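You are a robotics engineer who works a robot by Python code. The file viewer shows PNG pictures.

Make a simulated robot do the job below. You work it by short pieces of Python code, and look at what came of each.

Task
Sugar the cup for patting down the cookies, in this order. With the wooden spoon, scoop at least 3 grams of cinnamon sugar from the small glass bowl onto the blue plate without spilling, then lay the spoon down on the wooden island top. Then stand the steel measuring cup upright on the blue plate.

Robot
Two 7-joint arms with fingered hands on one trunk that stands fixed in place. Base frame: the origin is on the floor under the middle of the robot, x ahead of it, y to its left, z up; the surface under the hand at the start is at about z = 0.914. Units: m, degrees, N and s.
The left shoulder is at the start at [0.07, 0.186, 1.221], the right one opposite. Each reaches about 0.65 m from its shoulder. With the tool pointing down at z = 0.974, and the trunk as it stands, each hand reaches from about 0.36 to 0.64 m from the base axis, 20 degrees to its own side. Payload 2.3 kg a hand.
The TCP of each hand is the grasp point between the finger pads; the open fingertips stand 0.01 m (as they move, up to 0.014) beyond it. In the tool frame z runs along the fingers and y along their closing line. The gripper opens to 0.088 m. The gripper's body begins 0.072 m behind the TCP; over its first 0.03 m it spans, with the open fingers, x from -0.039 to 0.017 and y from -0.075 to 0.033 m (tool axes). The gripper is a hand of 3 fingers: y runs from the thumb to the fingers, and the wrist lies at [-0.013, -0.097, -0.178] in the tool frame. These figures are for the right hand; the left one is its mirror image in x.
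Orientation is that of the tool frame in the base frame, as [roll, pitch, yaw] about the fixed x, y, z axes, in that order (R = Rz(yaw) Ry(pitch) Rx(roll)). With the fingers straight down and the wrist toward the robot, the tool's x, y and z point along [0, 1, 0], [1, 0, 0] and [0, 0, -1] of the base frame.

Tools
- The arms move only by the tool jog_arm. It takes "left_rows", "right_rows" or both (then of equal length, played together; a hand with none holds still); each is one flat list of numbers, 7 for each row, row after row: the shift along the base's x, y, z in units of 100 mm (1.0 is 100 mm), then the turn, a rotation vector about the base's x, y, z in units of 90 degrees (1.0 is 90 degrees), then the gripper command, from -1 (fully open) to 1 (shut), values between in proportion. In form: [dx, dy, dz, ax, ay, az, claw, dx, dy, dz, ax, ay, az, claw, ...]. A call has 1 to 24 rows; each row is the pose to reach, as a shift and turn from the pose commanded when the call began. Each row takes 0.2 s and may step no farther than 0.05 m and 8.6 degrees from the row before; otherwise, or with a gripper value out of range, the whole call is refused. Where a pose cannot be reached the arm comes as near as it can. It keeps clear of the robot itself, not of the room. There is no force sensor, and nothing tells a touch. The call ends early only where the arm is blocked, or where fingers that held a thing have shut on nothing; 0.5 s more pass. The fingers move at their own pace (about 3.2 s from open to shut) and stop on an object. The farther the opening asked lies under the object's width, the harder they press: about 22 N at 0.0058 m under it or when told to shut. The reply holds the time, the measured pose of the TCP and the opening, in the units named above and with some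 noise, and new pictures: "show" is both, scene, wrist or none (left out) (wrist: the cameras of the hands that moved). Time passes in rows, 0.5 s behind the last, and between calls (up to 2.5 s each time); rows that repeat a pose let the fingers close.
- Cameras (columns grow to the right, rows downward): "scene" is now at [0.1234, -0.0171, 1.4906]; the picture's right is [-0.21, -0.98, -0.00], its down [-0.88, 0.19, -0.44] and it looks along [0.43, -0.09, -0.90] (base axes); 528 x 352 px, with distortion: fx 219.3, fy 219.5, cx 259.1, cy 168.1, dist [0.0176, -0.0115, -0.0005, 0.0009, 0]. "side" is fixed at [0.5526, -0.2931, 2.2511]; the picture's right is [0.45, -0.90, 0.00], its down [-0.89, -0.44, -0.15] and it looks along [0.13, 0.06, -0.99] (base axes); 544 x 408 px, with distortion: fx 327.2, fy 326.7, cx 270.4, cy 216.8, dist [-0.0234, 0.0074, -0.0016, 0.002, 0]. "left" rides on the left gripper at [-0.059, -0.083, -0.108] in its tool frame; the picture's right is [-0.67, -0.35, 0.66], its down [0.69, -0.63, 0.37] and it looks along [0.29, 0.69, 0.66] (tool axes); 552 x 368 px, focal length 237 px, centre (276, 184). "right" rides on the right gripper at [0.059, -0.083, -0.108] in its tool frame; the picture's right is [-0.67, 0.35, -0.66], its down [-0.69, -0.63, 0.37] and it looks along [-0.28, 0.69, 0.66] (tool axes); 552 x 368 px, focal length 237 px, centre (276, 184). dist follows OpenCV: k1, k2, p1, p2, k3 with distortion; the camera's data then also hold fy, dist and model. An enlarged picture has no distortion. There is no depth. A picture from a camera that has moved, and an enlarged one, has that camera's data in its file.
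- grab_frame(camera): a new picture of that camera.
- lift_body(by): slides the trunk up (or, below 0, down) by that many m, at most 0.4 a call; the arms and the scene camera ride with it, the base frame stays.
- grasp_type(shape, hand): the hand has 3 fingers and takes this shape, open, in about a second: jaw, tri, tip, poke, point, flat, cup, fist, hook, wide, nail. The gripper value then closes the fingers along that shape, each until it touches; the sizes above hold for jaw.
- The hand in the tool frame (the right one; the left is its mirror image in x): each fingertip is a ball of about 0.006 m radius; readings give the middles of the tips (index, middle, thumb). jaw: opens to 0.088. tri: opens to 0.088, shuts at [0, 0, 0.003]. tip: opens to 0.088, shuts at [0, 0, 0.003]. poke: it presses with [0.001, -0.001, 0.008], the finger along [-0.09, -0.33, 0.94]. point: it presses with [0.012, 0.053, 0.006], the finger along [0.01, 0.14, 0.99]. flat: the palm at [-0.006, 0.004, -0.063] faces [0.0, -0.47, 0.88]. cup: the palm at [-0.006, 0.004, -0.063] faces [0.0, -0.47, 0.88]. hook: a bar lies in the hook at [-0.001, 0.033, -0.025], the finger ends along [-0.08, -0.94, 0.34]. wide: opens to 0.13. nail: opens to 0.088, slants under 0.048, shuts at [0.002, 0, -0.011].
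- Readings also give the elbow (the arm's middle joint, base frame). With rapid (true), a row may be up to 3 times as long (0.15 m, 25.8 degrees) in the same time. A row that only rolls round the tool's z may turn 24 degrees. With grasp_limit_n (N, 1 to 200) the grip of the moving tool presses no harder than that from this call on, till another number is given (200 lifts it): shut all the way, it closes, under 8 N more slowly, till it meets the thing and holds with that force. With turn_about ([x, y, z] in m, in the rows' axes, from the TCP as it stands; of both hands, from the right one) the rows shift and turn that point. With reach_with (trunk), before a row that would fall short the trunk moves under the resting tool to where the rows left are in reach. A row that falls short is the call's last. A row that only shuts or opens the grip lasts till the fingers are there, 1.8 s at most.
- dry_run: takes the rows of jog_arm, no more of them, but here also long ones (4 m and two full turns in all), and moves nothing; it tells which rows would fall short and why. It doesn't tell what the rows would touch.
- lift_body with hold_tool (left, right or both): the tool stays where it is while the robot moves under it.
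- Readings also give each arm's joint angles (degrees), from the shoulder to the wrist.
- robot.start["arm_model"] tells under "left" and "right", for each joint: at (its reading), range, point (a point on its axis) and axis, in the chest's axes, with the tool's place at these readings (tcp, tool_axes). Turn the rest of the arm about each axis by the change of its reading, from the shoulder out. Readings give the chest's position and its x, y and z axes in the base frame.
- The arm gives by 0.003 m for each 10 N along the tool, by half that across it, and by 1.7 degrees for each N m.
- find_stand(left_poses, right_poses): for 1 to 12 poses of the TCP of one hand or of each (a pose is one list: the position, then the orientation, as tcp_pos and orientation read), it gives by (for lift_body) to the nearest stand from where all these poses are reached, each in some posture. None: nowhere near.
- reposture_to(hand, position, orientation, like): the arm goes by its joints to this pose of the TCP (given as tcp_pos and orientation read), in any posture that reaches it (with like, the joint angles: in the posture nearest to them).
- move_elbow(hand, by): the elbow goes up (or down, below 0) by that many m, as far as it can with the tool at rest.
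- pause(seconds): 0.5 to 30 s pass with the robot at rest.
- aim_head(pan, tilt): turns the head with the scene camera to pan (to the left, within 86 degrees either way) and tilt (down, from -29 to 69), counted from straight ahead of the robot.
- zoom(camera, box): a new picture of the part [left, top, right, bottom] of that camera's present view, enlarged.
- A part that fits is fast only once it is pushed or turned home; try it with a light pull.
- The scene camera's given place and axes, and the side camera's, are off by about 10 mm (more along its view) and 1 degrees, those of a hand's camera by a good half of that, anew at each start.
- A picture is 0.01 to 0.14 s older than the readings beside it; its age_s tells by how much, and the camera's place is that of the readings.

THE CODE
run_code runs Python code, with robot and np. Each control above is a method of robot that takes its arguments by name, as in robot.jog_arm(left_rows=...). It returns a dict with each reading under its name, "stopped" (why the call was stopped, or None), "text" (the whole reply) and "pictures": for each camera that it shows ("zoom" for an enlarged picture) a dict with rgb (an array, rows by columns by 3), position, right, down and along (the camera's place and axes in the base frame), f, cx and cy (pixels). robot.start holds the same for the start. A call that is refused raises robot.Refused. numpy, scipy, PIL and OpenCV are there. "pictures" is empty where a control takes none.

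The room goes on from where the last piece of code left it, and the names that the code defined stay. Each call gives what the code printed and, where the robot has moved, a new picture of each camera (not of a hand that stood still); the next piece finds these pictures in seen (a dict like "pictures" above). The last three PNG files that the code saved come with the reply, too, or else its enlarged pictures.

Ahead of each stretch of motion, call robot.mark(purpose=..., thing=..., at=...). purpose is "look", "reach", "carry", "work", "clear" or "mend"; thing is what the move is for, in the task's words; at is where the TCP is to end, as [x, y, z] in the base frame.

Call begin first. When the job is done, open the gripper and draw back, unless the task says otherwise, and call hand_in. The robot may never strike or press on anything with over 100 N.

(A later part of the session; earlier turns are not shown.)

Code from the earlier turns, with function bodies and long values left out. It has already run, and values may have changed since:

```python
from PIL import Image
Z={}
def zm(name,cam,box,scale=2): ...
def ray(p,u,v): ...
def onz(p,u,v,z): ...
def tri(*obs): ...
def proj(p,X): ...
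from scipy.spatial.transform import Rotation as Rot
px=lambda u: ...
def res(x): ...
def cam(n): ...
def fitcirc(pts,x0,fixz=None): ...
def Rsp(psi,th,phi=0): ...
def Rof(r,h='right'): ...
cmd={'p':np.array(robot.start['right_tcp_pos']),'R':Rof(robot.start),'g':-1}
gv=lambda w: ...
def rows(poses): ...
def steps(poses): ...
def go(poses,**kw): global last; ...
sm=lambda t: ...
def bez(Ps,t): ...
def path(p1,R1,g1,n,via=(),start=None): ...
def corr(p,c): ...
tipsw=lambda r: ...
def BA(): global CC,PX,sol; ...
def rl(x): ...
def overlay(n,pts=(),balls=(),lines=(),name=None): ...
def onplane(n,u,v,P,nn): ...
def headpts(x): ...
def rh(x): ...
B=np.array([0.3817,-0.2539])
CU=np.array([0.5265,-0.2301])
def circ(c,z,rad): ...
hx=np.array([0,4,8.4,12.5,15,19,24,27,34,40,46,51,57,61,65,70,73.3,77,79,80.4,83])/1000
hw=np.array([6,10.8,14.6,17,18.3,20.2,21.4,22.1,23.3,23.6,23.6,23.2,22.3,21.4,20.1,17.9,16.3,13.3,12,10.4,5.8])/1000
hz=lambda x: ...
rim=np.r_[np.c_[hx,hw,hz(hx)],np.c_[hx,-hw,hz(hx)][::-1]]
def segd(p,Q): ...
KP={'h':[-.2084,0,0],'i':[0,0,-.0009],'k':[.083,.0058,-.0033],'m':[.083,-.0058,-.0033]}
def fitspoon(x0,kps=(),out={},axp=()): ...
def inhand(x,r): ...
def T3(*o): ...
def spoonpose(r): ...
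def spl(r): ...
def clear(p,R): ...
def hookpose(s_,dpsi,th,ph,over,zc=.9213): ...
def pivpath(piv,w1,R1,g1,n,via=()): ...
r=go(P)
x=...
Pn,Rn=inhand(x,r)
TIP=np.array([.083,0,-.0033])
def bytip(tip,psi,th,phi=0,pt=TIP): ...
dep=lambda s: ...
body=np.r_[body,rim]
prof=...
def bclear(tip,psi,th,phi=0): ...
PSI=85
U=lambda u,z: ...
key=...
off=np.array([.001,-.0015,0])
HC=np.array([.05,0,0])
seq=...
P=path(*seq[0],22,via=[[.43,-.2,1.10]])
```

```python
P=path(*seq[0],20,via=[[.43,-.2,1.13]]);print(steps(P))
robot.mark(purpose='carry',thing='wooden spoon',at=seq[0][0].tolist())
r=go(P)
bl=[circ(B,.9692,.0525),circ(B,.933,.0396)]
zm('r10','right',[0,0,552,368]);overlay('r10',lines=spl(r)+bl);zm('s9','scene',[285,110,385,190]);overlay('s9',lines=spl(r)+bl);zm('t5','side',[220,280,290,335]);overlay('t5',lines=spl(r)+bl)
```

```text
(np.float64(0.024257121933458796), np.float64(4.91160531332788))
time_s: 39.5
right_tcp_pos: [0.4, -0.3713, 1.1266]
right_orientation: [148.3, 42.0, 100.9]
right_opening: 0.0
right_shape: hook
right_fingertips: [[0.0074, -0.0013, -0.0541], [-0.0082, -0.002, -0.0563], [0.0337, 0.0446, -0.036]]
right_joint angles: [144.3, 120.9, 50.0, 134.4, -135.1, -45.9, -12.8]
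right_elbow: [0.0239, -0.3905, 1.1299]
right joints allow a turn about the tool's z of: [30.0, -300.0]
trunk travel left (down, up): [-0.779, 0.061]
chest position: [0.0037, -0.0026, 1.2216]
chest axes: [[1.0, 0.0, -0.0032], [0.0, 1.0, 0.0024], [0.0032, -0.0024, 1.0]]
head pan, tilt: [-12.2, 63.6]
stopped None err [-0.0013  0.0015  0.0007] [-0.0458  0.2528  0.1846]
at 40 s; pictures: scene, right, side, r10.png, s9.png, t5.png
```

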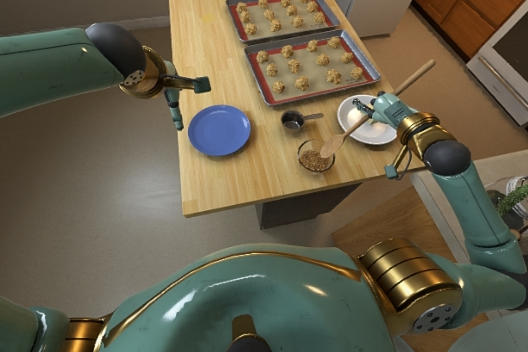

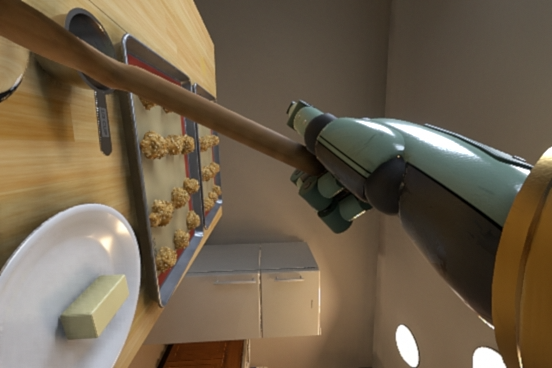

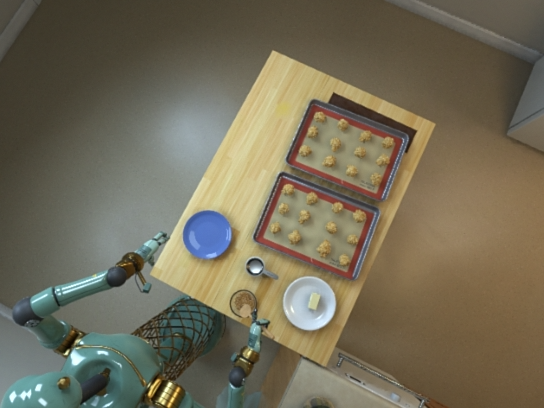

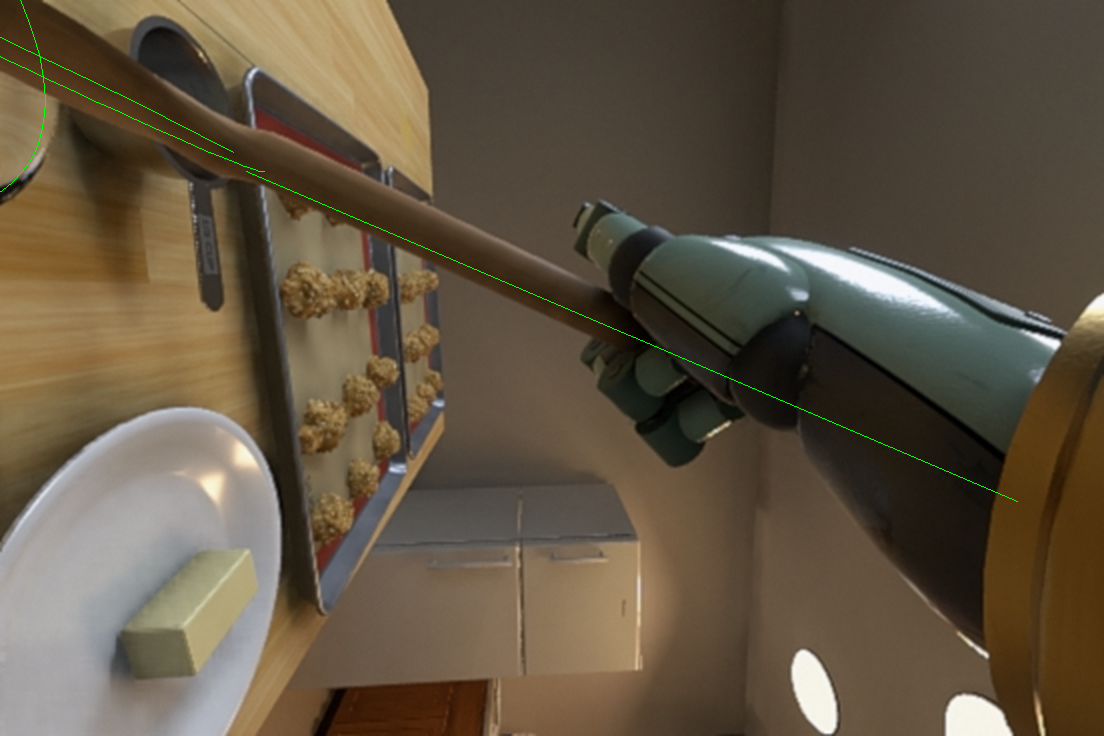

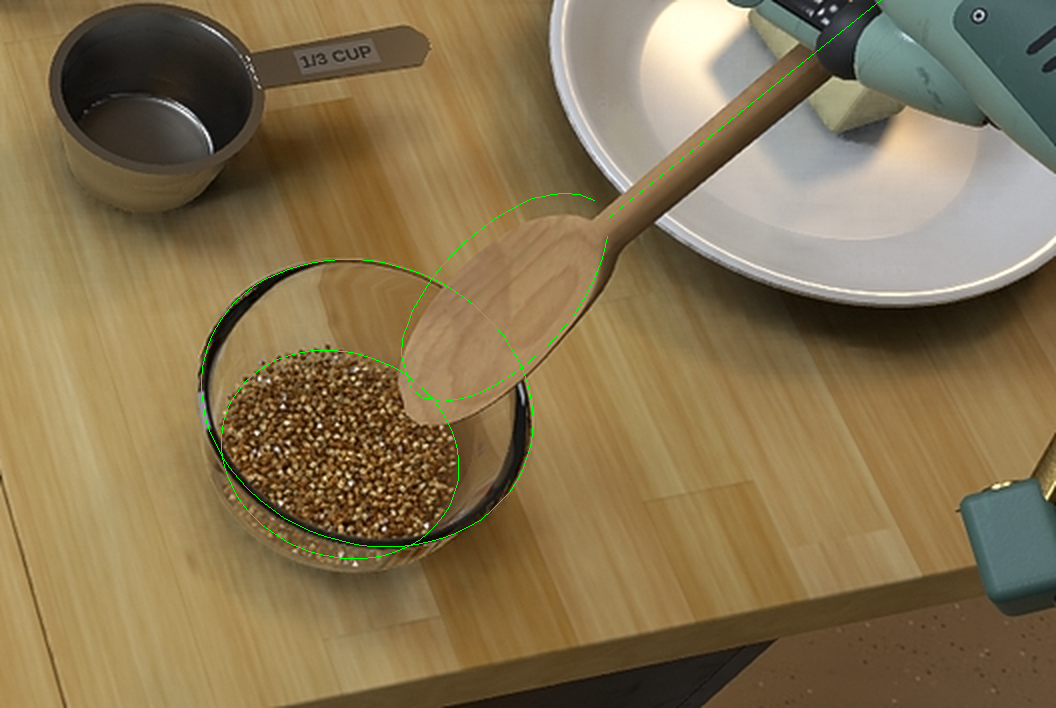

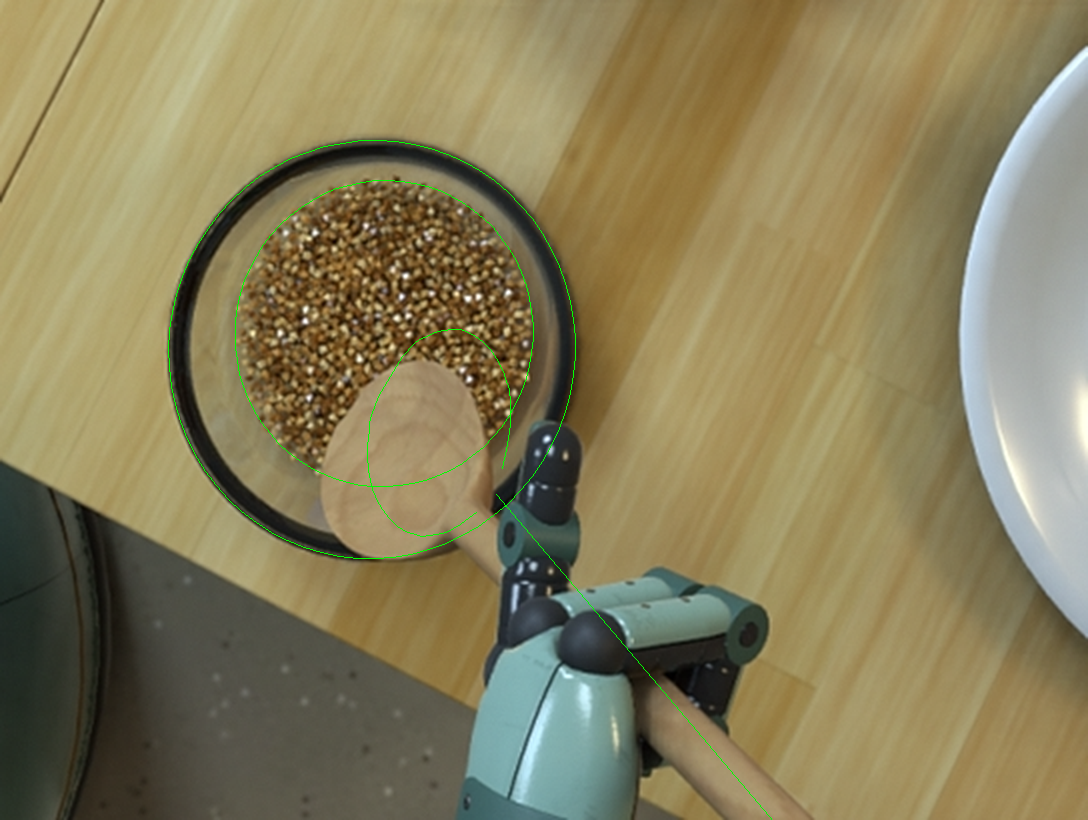

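```python
zm('r13','right',[0,0,200,120]);zm('s11','scene',[305,120,365,165]);zm('s12','scene',[300,50,450,180])
```

```text
at 40 s; pictures: r13.png, s11.png, s12.png
```

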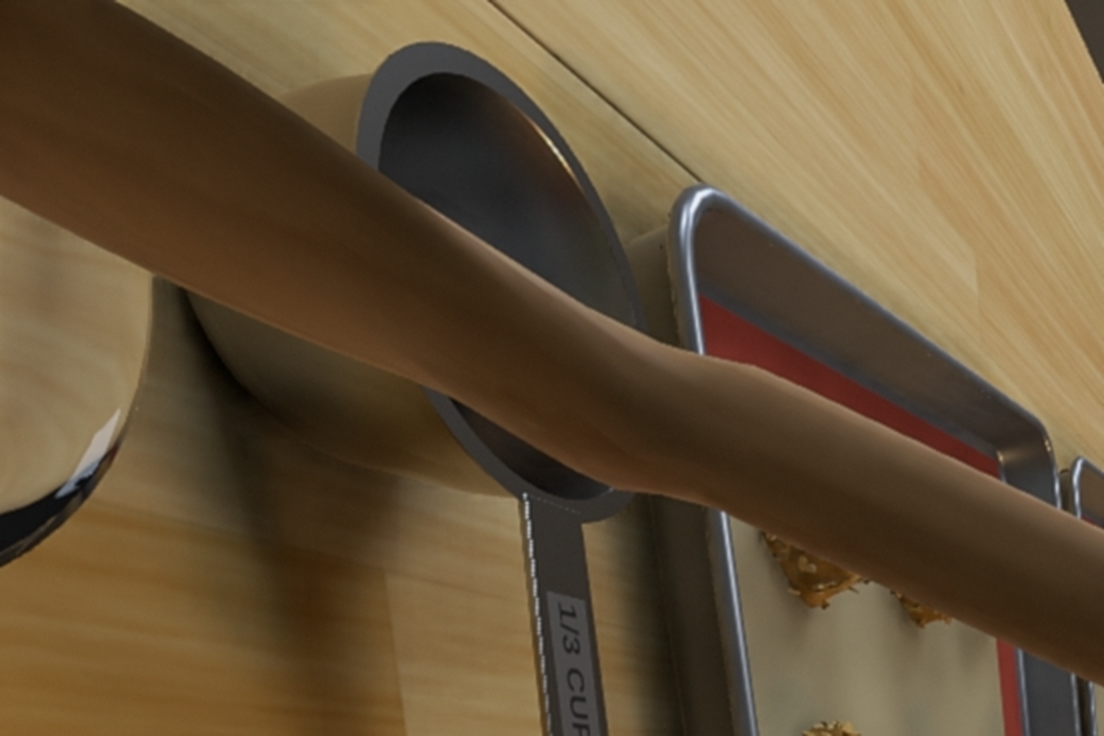

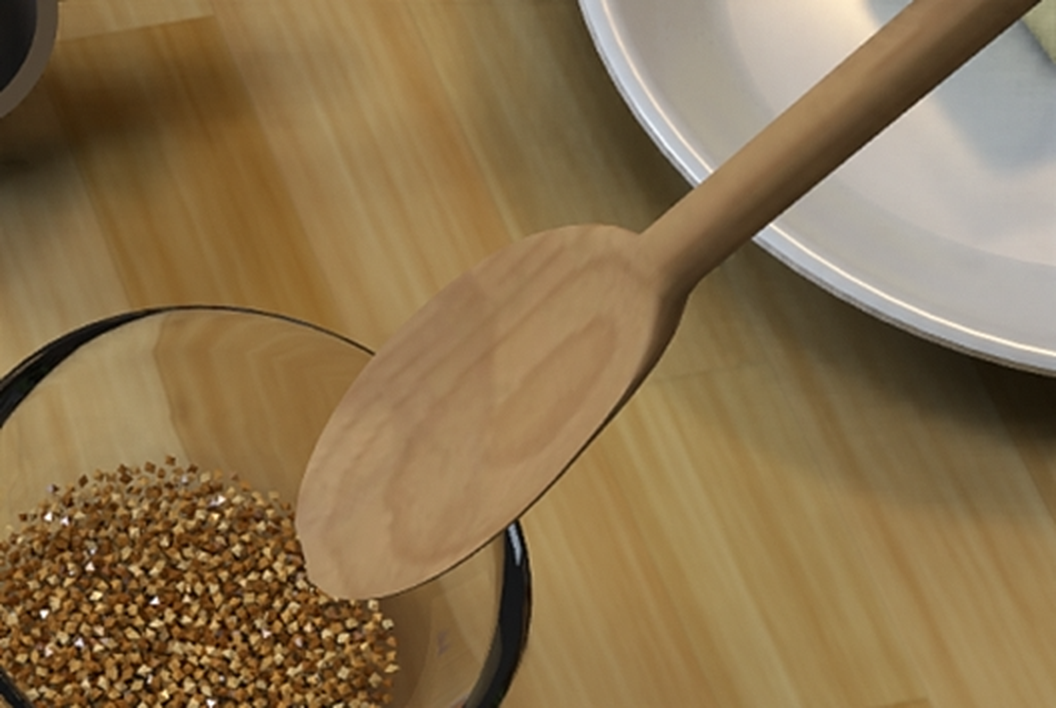

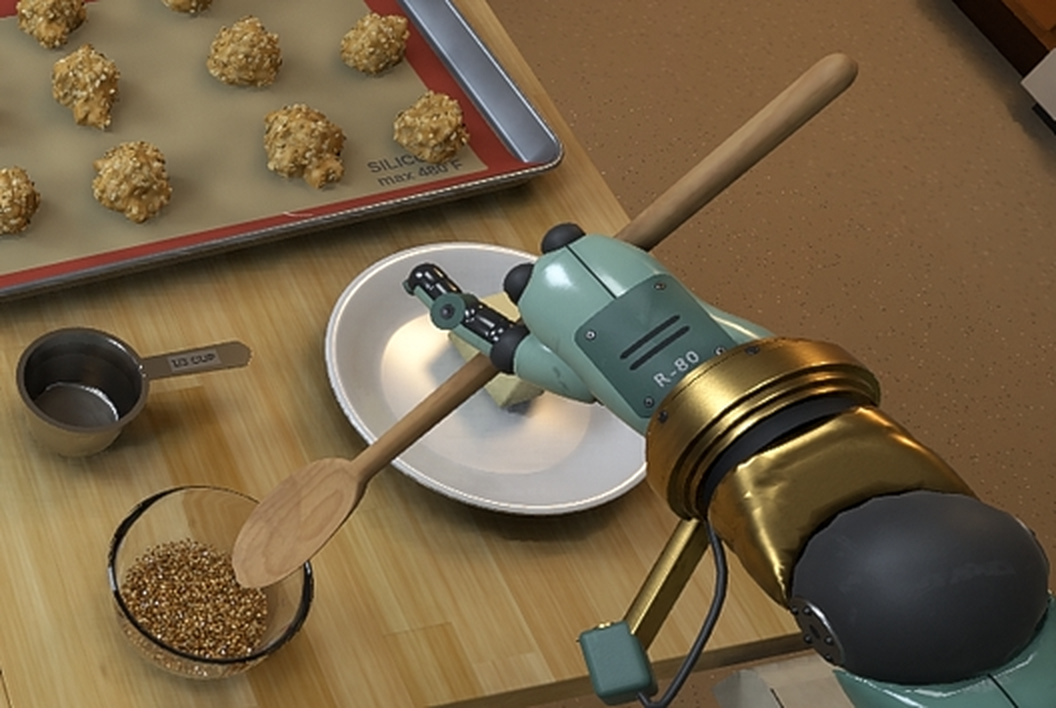

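```python
zm('t7','side',[222,288,290,348])
```

```text
at 40 s; pictures: t7.png
```

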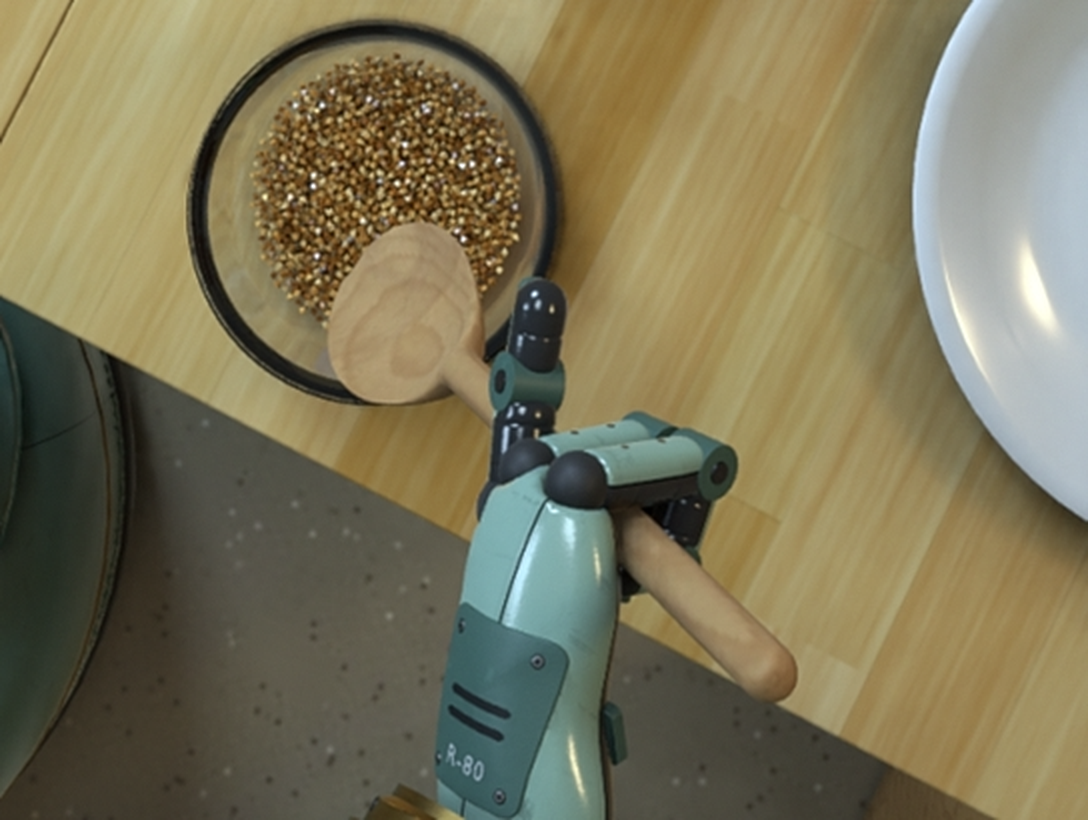

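```python
Pn0,Rn0=Pn.copy(),Rn.copy()
x=fitspoon([.37,-.295,1.06,90,64,10],kps=[('h','s12',837,73),('h','t7',766,671),('i','s11',663,264),('k','s11',296,527),('m','s11',308,579)],
out={'s11':[(580,224),(520,240),(450,284),(400,328),(350,390),(315,447),(350,600),(400,591),(470,555),(540,496),(600,427)],'t7':[(420,223),(460,245),(478,300),(365,252),(335,300),(329,345),(350,390),(400,404)],'r13':[(130,8),(250,81),(400,187)]},axp=[('r10',400,217),('r10',560,296),('r13',900,513),('s11',800,150)])
Pn,Rn=inhand(x,r);print(np.degrees(Rot.from_matrix(Rn0.T@Rn).as_rotvec()),x[:3]+Rsp(*x[3:])@TIP)
overlay('r13',lines=spl(r)+[circ(CU,.9532,.0383)]+bl);overlay('s11',lines=spl(r)+bl);overlay('t7',lines=spl(r)+bl,balls=tipsw(r))
```

```text
spoon [ 0.3697 -0.2943  1.0627 91.479  64.8615 11.7462] rms 0.49425339310671806 1.2196653687225412
neck in tool [ 0.1032 -0.0093 -0.0139] axis [ 0.9172 -0.147   0.3703] euler [ 52.9232 -21.7369  -9.1056] at x=0 [-0.      0.0073 -0.0556]
[ 5.9149  0.9403 -2.498 ] [ 0.3694 -0.2561  0.9889]
at 40 s; pictures: r13.png, s11.png, t7.png
```

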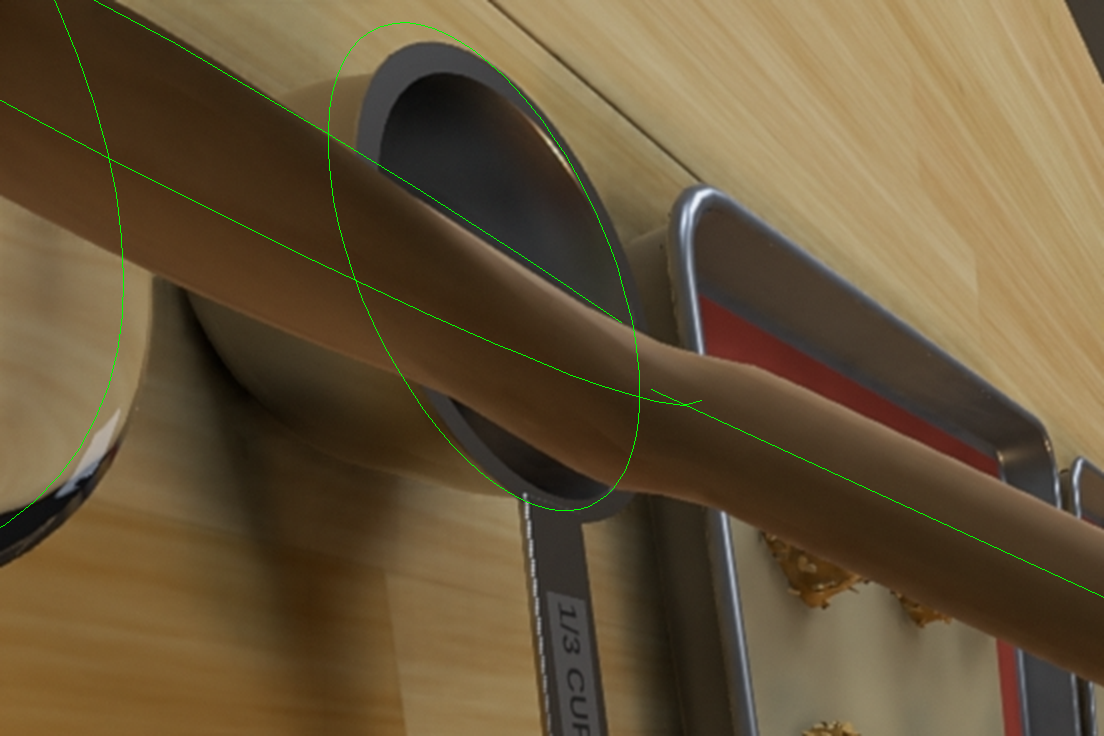

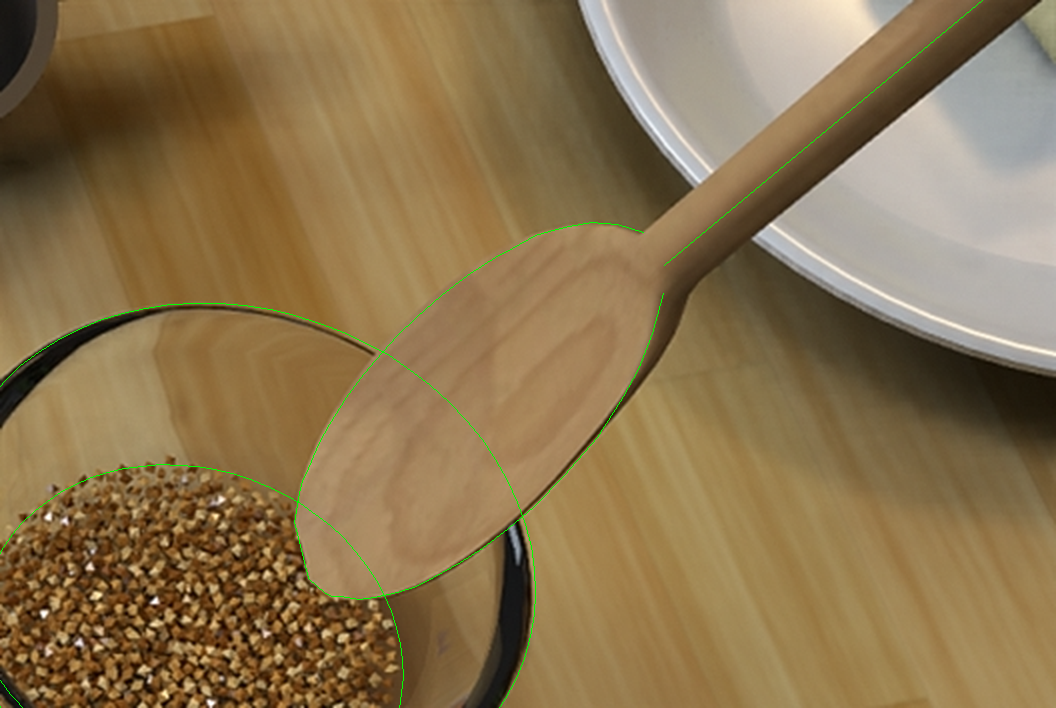

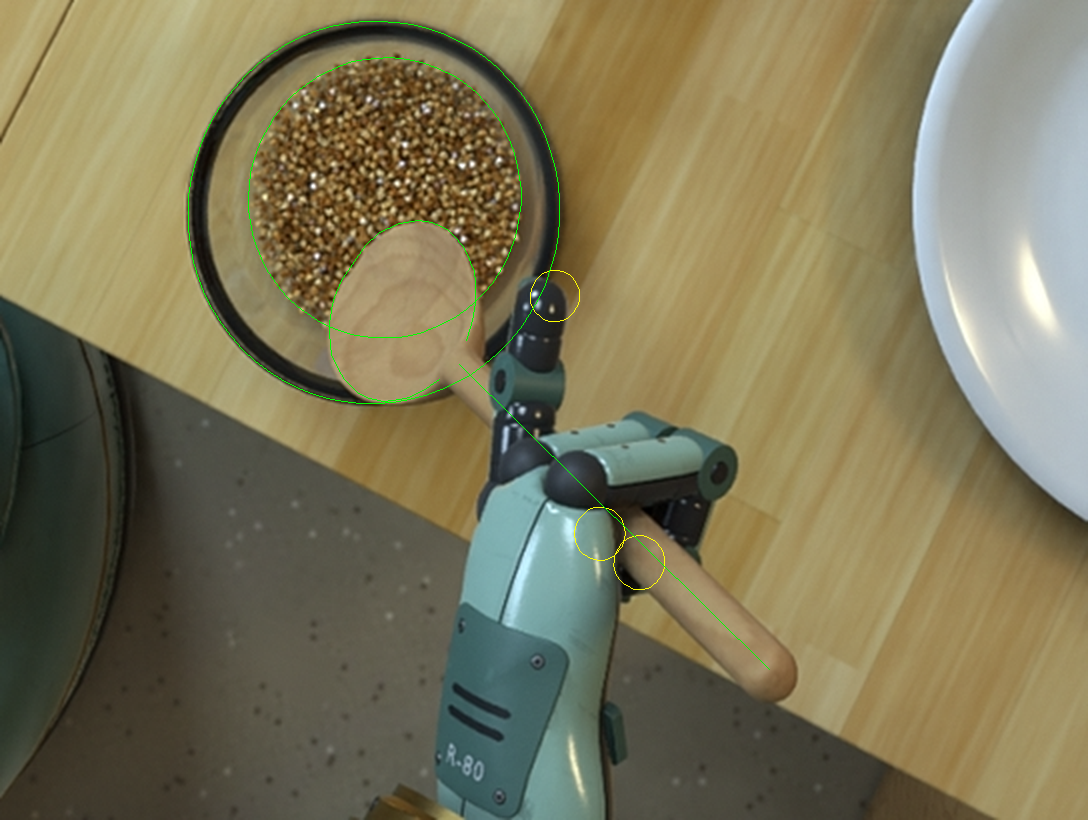

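```python
off=cmd['p']-np.array(r['right_tcp_pos'])
from scipy.interpolate import PchipInterpolator as Pc
def sweep(keys,n,pt=TIP,ease=True):
    # keys: rows of [t,x,y,z,psi,th,phi]
    K=np.array(keys,float);f=Pc(K[:,0],K[:,1:]);out=[]
    for i in range(1,n+1):
        t=i/n;t=(sm(t)*.6+t*.4) if ease else t
        v=f(K[0,0]+(K[-1,0]-K[0,0])*t);out.append(bytip(v[:3],*v[3:],pt=pt))
    return out
t0=x[:3]+Rsp(*x[3:])@TIP
P=sweep([[0,*t0,*x[3:]],[.5,*U(-.009,.958),PSI+1,66,1],[1,*U(-.010,.9238),PSI,66,0]],12);print(steps(P))
robot.mark(purpose='work',thing='cinnamon sugar',at=P[-1][0].tolist())
r=go(P)
def look():
    zm('s11','scene',[290,128,360,182]);overlay('s11',lines=spl(r)+bl[:1]);zm('t7','side',[224,286,274,326]);overlay('t7',lines=spl(r)+bl[:1]);zm('r13','right',[0,0,300,200]);overlay('r13',lines=spl(r)+bl[:1])
    P_,R_=spoonpose(r);print('tip',P_+R_@TIP)
look()
```

```text
(np.float64(0.007001104317377922), np.float64(1.3854673679527585))
time_s: 43.0
right_tcp_pos: [0.4082, -0.3729, 1.065]
right_orientation: [142.3, 44.4, 101.0]
right_opening: 0.0
right_shape: hook
right_fingertips: [[0.0074, -0.0013, -0.0541], [-0.0082, -0.002, -0.0563], [0.0337, 0.0446, -0.036]]
right_joint angles: [142.5, 128.8, 36.4, 126.1, -141.7, -23.6, -22.7]
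right_elbow: [0.0016, -0.3741, 1.1044]
right joints allow a turn about the tool's z of: [20.0, -360.0]
trunk travel left (down, up): [-0.779, 0.061]
chest position: [0.0035, -0.0025, 1.2216]
chest axes: [[1.0, 0.0, -0.0031], [0.0, 1.0, 0.0023], [0.0031, -0.0023, 1.0]]
head pan, tilt: [-12.2, 63.6]
stopped None err [-0.0009  0.0024 -0.0008] [-0.2436  0.082  -0.0117]
tip [ 0.381  -0.2635  0.9219]
at 44 s; pictures: scene, right, side, s11.png, t7.png, r13.png
```

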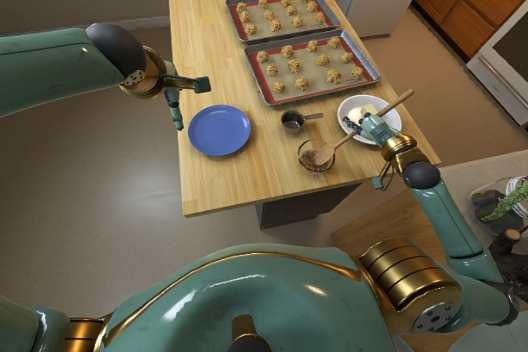

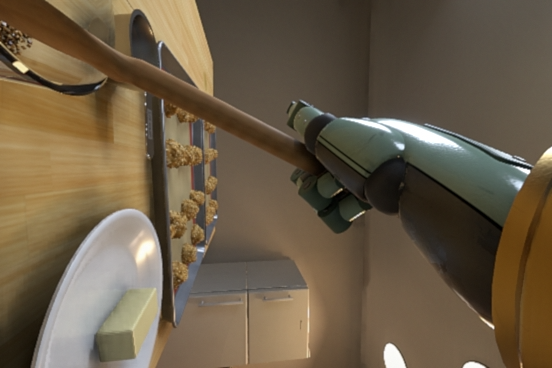

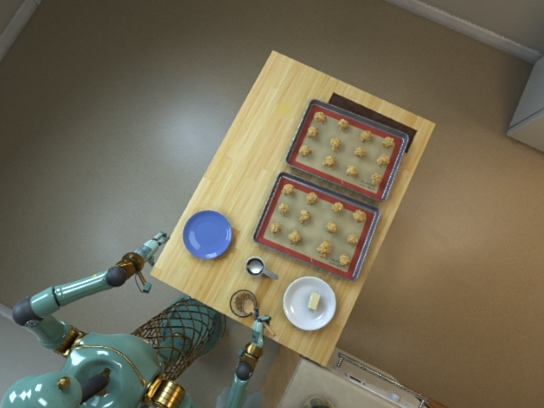

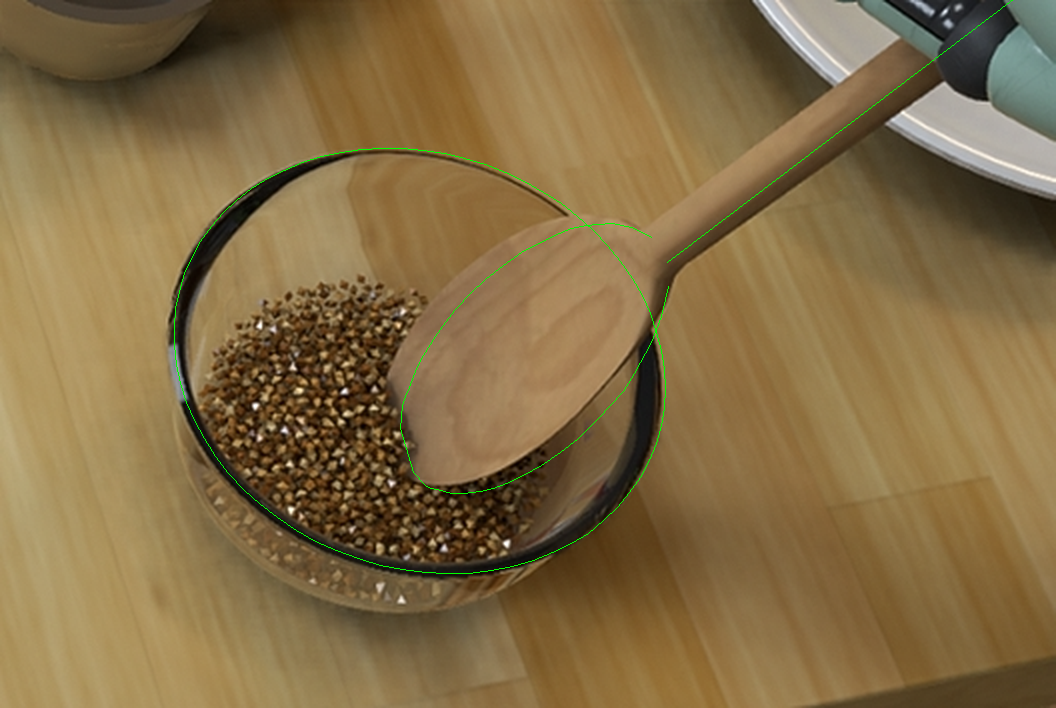

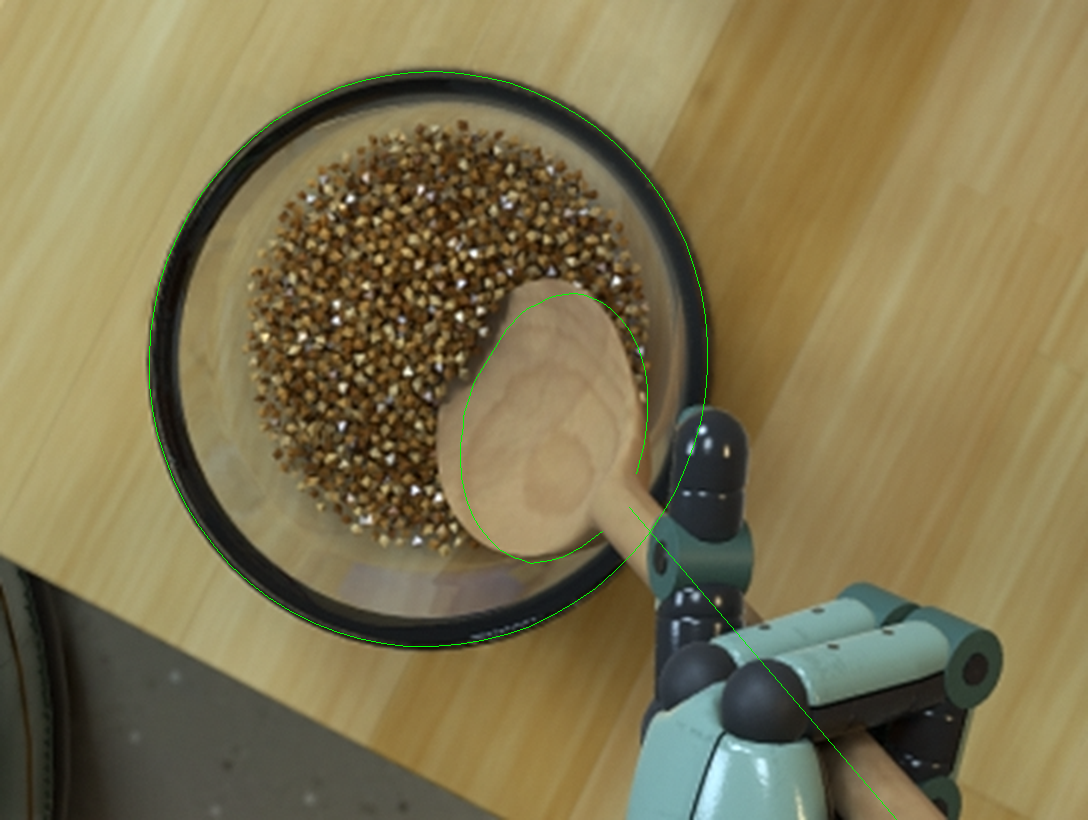

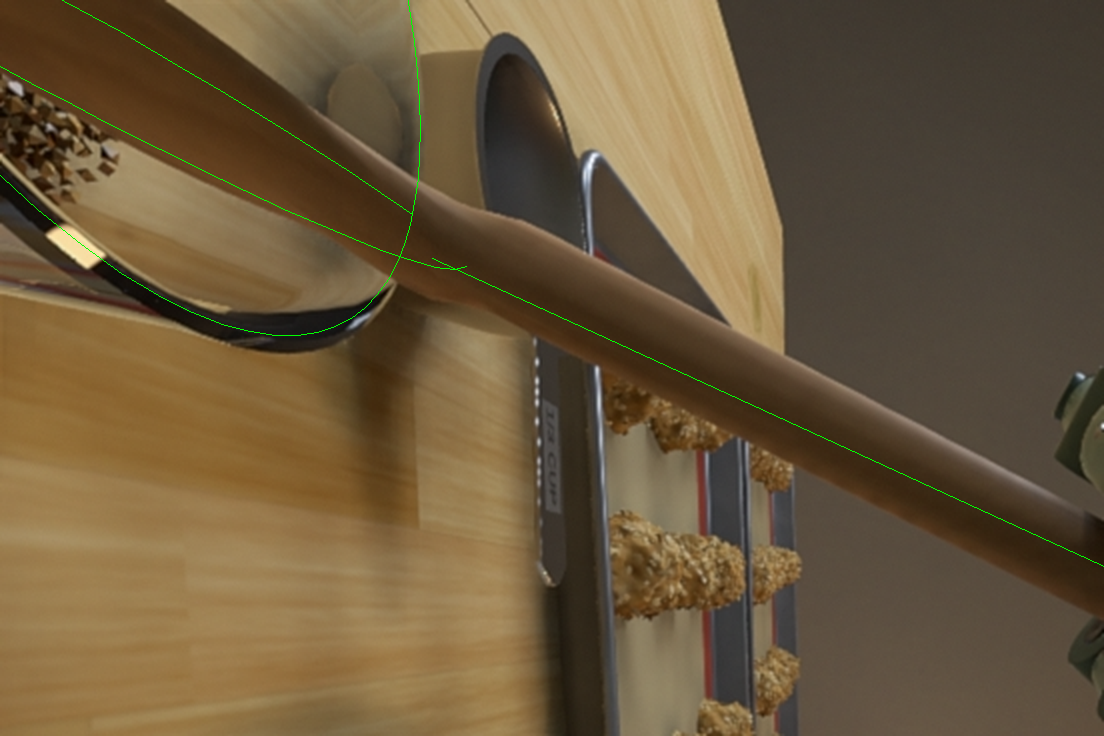

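```python
Pn0,Rn0=Pn.copy(),Rn.copy()
zm('s12','scene',[300,70,430,180]);overlay('s12',lines=spl(r),balls=tipsw(r));zm('t8','side',[222,288,290,348]);overlay('t8',lines=spl(r),balls=tipsw(r));zm('s13','scene',[298,145,335,175])
```

```text
at 48 s; pictures: s12.png, t8.png, s13.png
```

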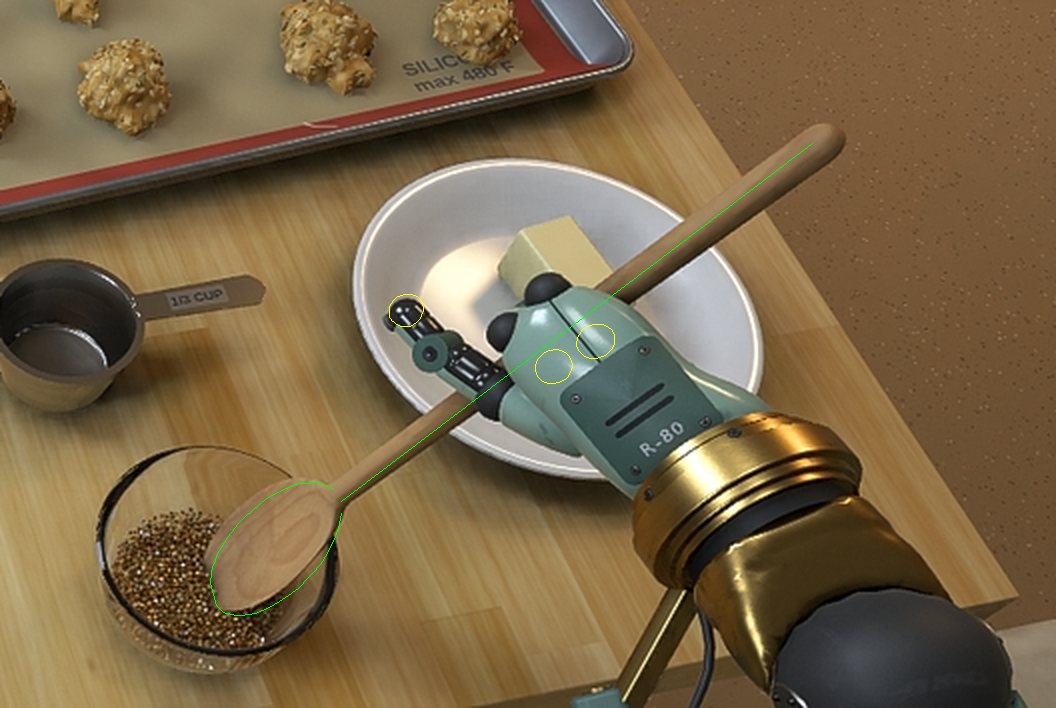

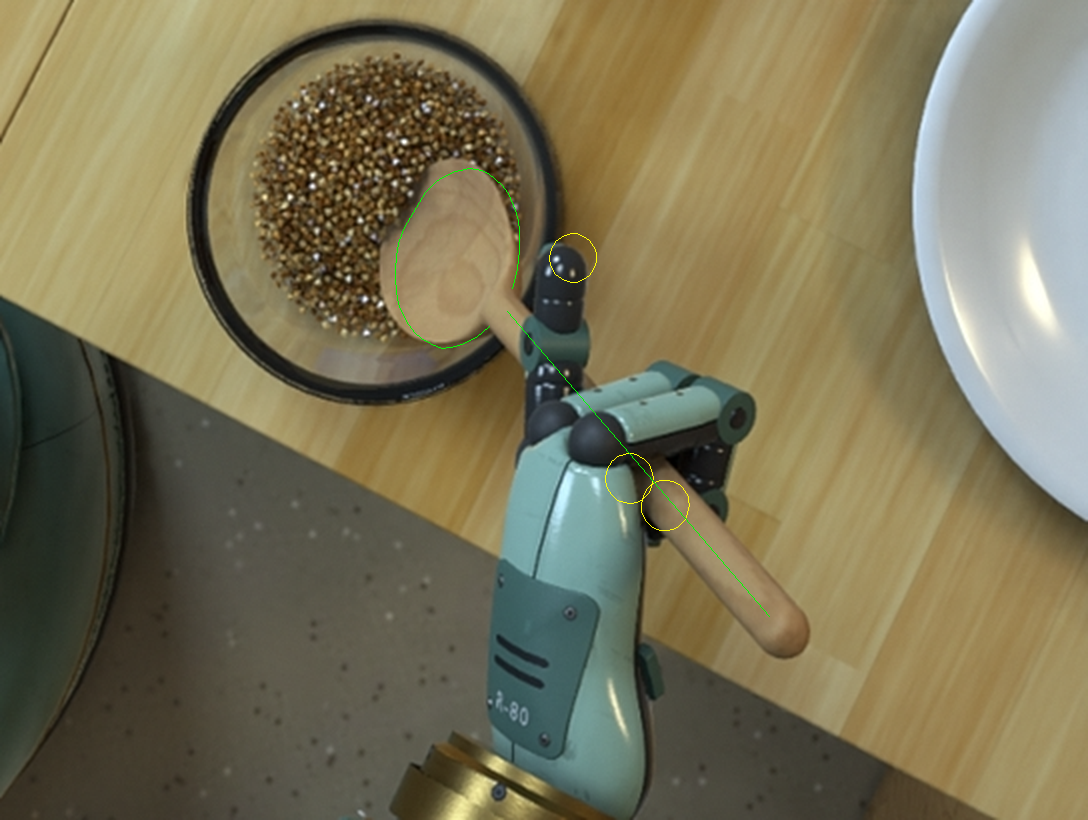

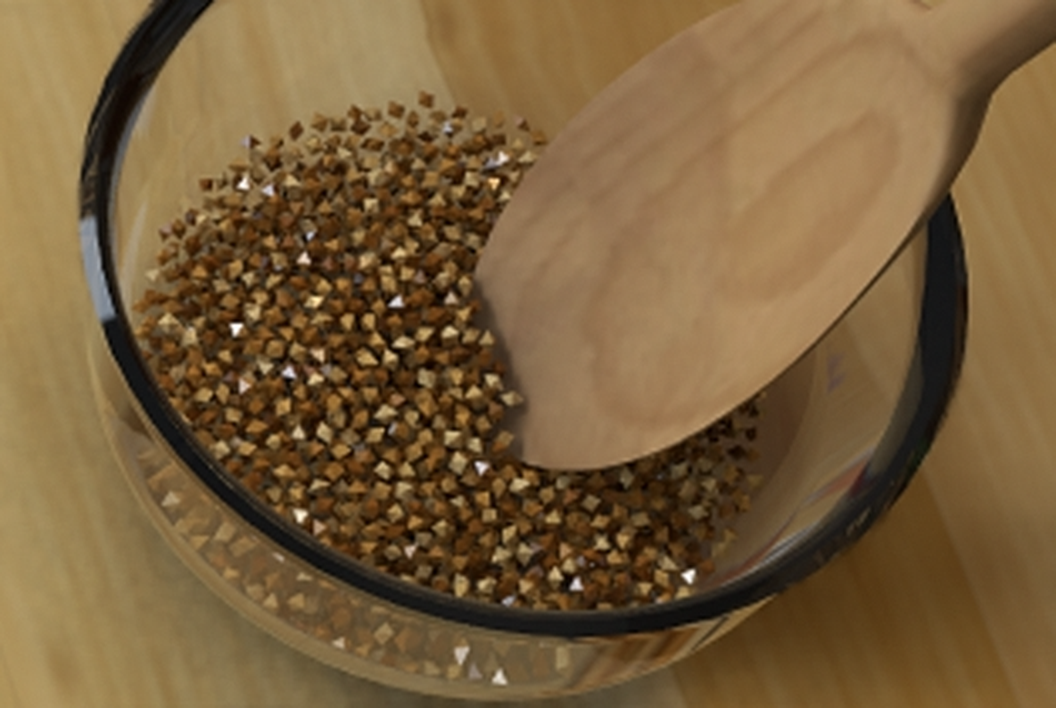

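```python
x=fitspoon([.378,-.298,1.0,85,64,3],kps=[('h','s12',824,144),('h','t8',783,632),('i','s11',664,252)],
out={'s11':[(580,213),(520,228),(470,264),(430,301),(402,345),(440,485),(490,475),(540,448),(600,390)],'t7':[(550,279),(600,303),(628,360),(438,440),(448,500),(480,541),(530,555)],'r13':[(180,10),(250,60),(320,114)]},axp=[('r13',700,360),('r13',1000,514),('s11',800,148)])
Pn,Rn=inhand(x,r);print(np.degrees(Rot.from_matrix(Rn0.T@Rn).as_rotvec()),Rn0.T@(Pn-Pn0),x[:3]+Rsp(*x[3:])@TIP)
old=Z['r13'];zm('r14','right',[0,0,300,200]);overlay('r14',lines=spl(r))
Image.fromarray(np.clip(np.abs(old['rgb'].astype(int)-Z['r14']['rgb'])*4,0,255).astype('uint8')).save('d.png')
```

```text
spoon [ 0.3787 -0.297   1.0002 84.3291 63.9569 -2.3997] rms 0.5421486641895863 1.3080932627230757
neck in tool [ 0.1026 -0.0054 -0.0166] axis [ 0.9291 -0.1129  0.3521] euler [ 50.3103 -20.6155  -6.9309] at x=0 [ 0.      0.007  -0.0554]
[-1.827   2.2859  0.3802] [-0.0022  0.0006 -0.0042] [ 0.3825 -0.2578  0.9271]
at 51 s; pictures: r14.png, d.png
```

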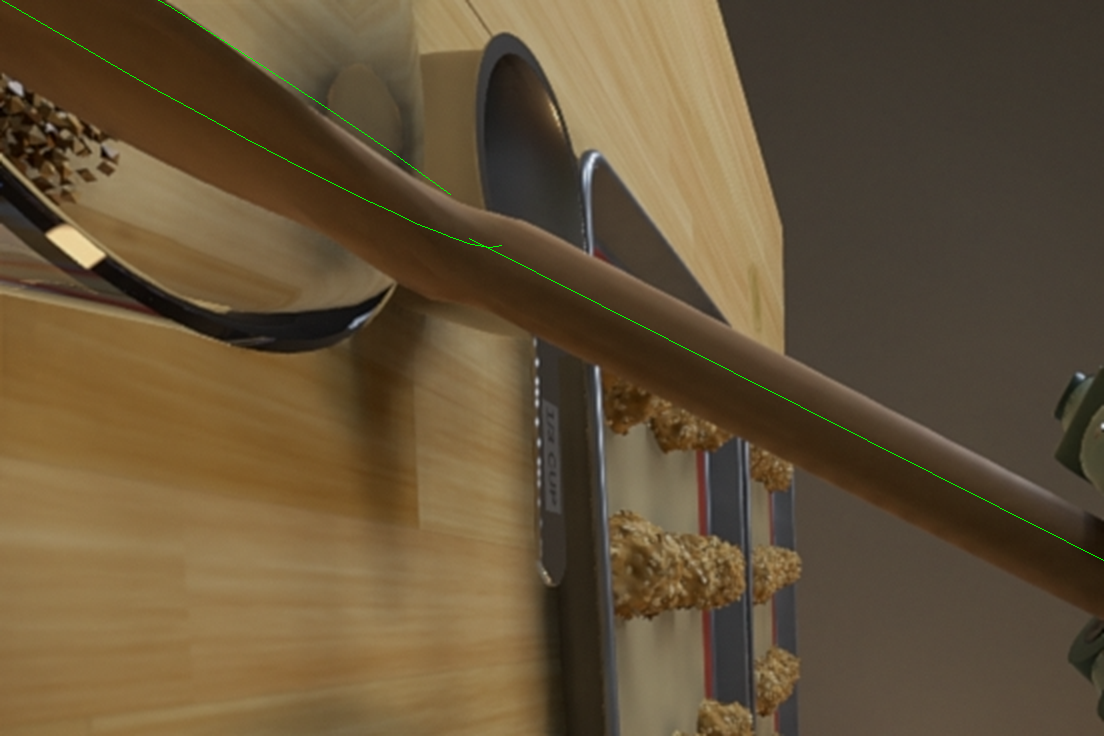

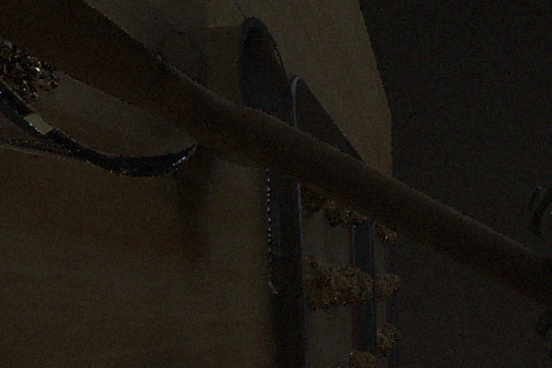

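```python
Pn1,Rn1=Pn.copy(),Rn.copy()
Pn,Rn=Pn0.copy(),Rn0.copy()
P=sweep([[0,*U(-.010,.9238),PSI,66,0],[1,*U(-.001,.9238),PSI,58,0],[2,*U(.010,.9238),PSI,50,0]],9);print(steps(P))
robot.mark(purpose='work',thing='cinnamon sugar',at=P[-1][0].tolist())
r=go(P);look()
```

```text
(np.float64(0.005532764526367525), np.float64(2.304526748971185))
time_s: 53.3
right_tcp_pos: [0.4064, -0.3885, 1.0305]
right_orientation: [137.2, 28.8, 98.2]
right_opening: 0.0
right_shape: hook
right_fingertips: [[0.0074, -0.0013, -0.0541], [-0.0082, -0.002, -0.0563], [0.0337, 0.0446, -0.036]]
right_joint angles: [133.4, 122.6, 33.3, 113.3, -126.6, -2.0, -20.0]
right_elbow: [0.0012, -0.387, 1.1293]
right joints allow a turn about the tool's z of: [20.0, -10.0]
trunk travel left (down, up): [-0.779, 0.061]
chest position: [0.0035, -0.003, 1.2216]
chest axes: [[1.0, 0.0, -0.003], [0.0, 1.0, 0.0027], [0.003, -0.0027, 1.0]]
head pan, tilt: [-12.2, 63.6]
stopped None err [-0.0014  0.0019 -0.0002] [-0.1317 -0.0093  0.2643]
tip [ 0.3818 -0.2439  0.9226]
at 55 s; pictures: scene, right, side, s11.png, t7.png, r13.png
```

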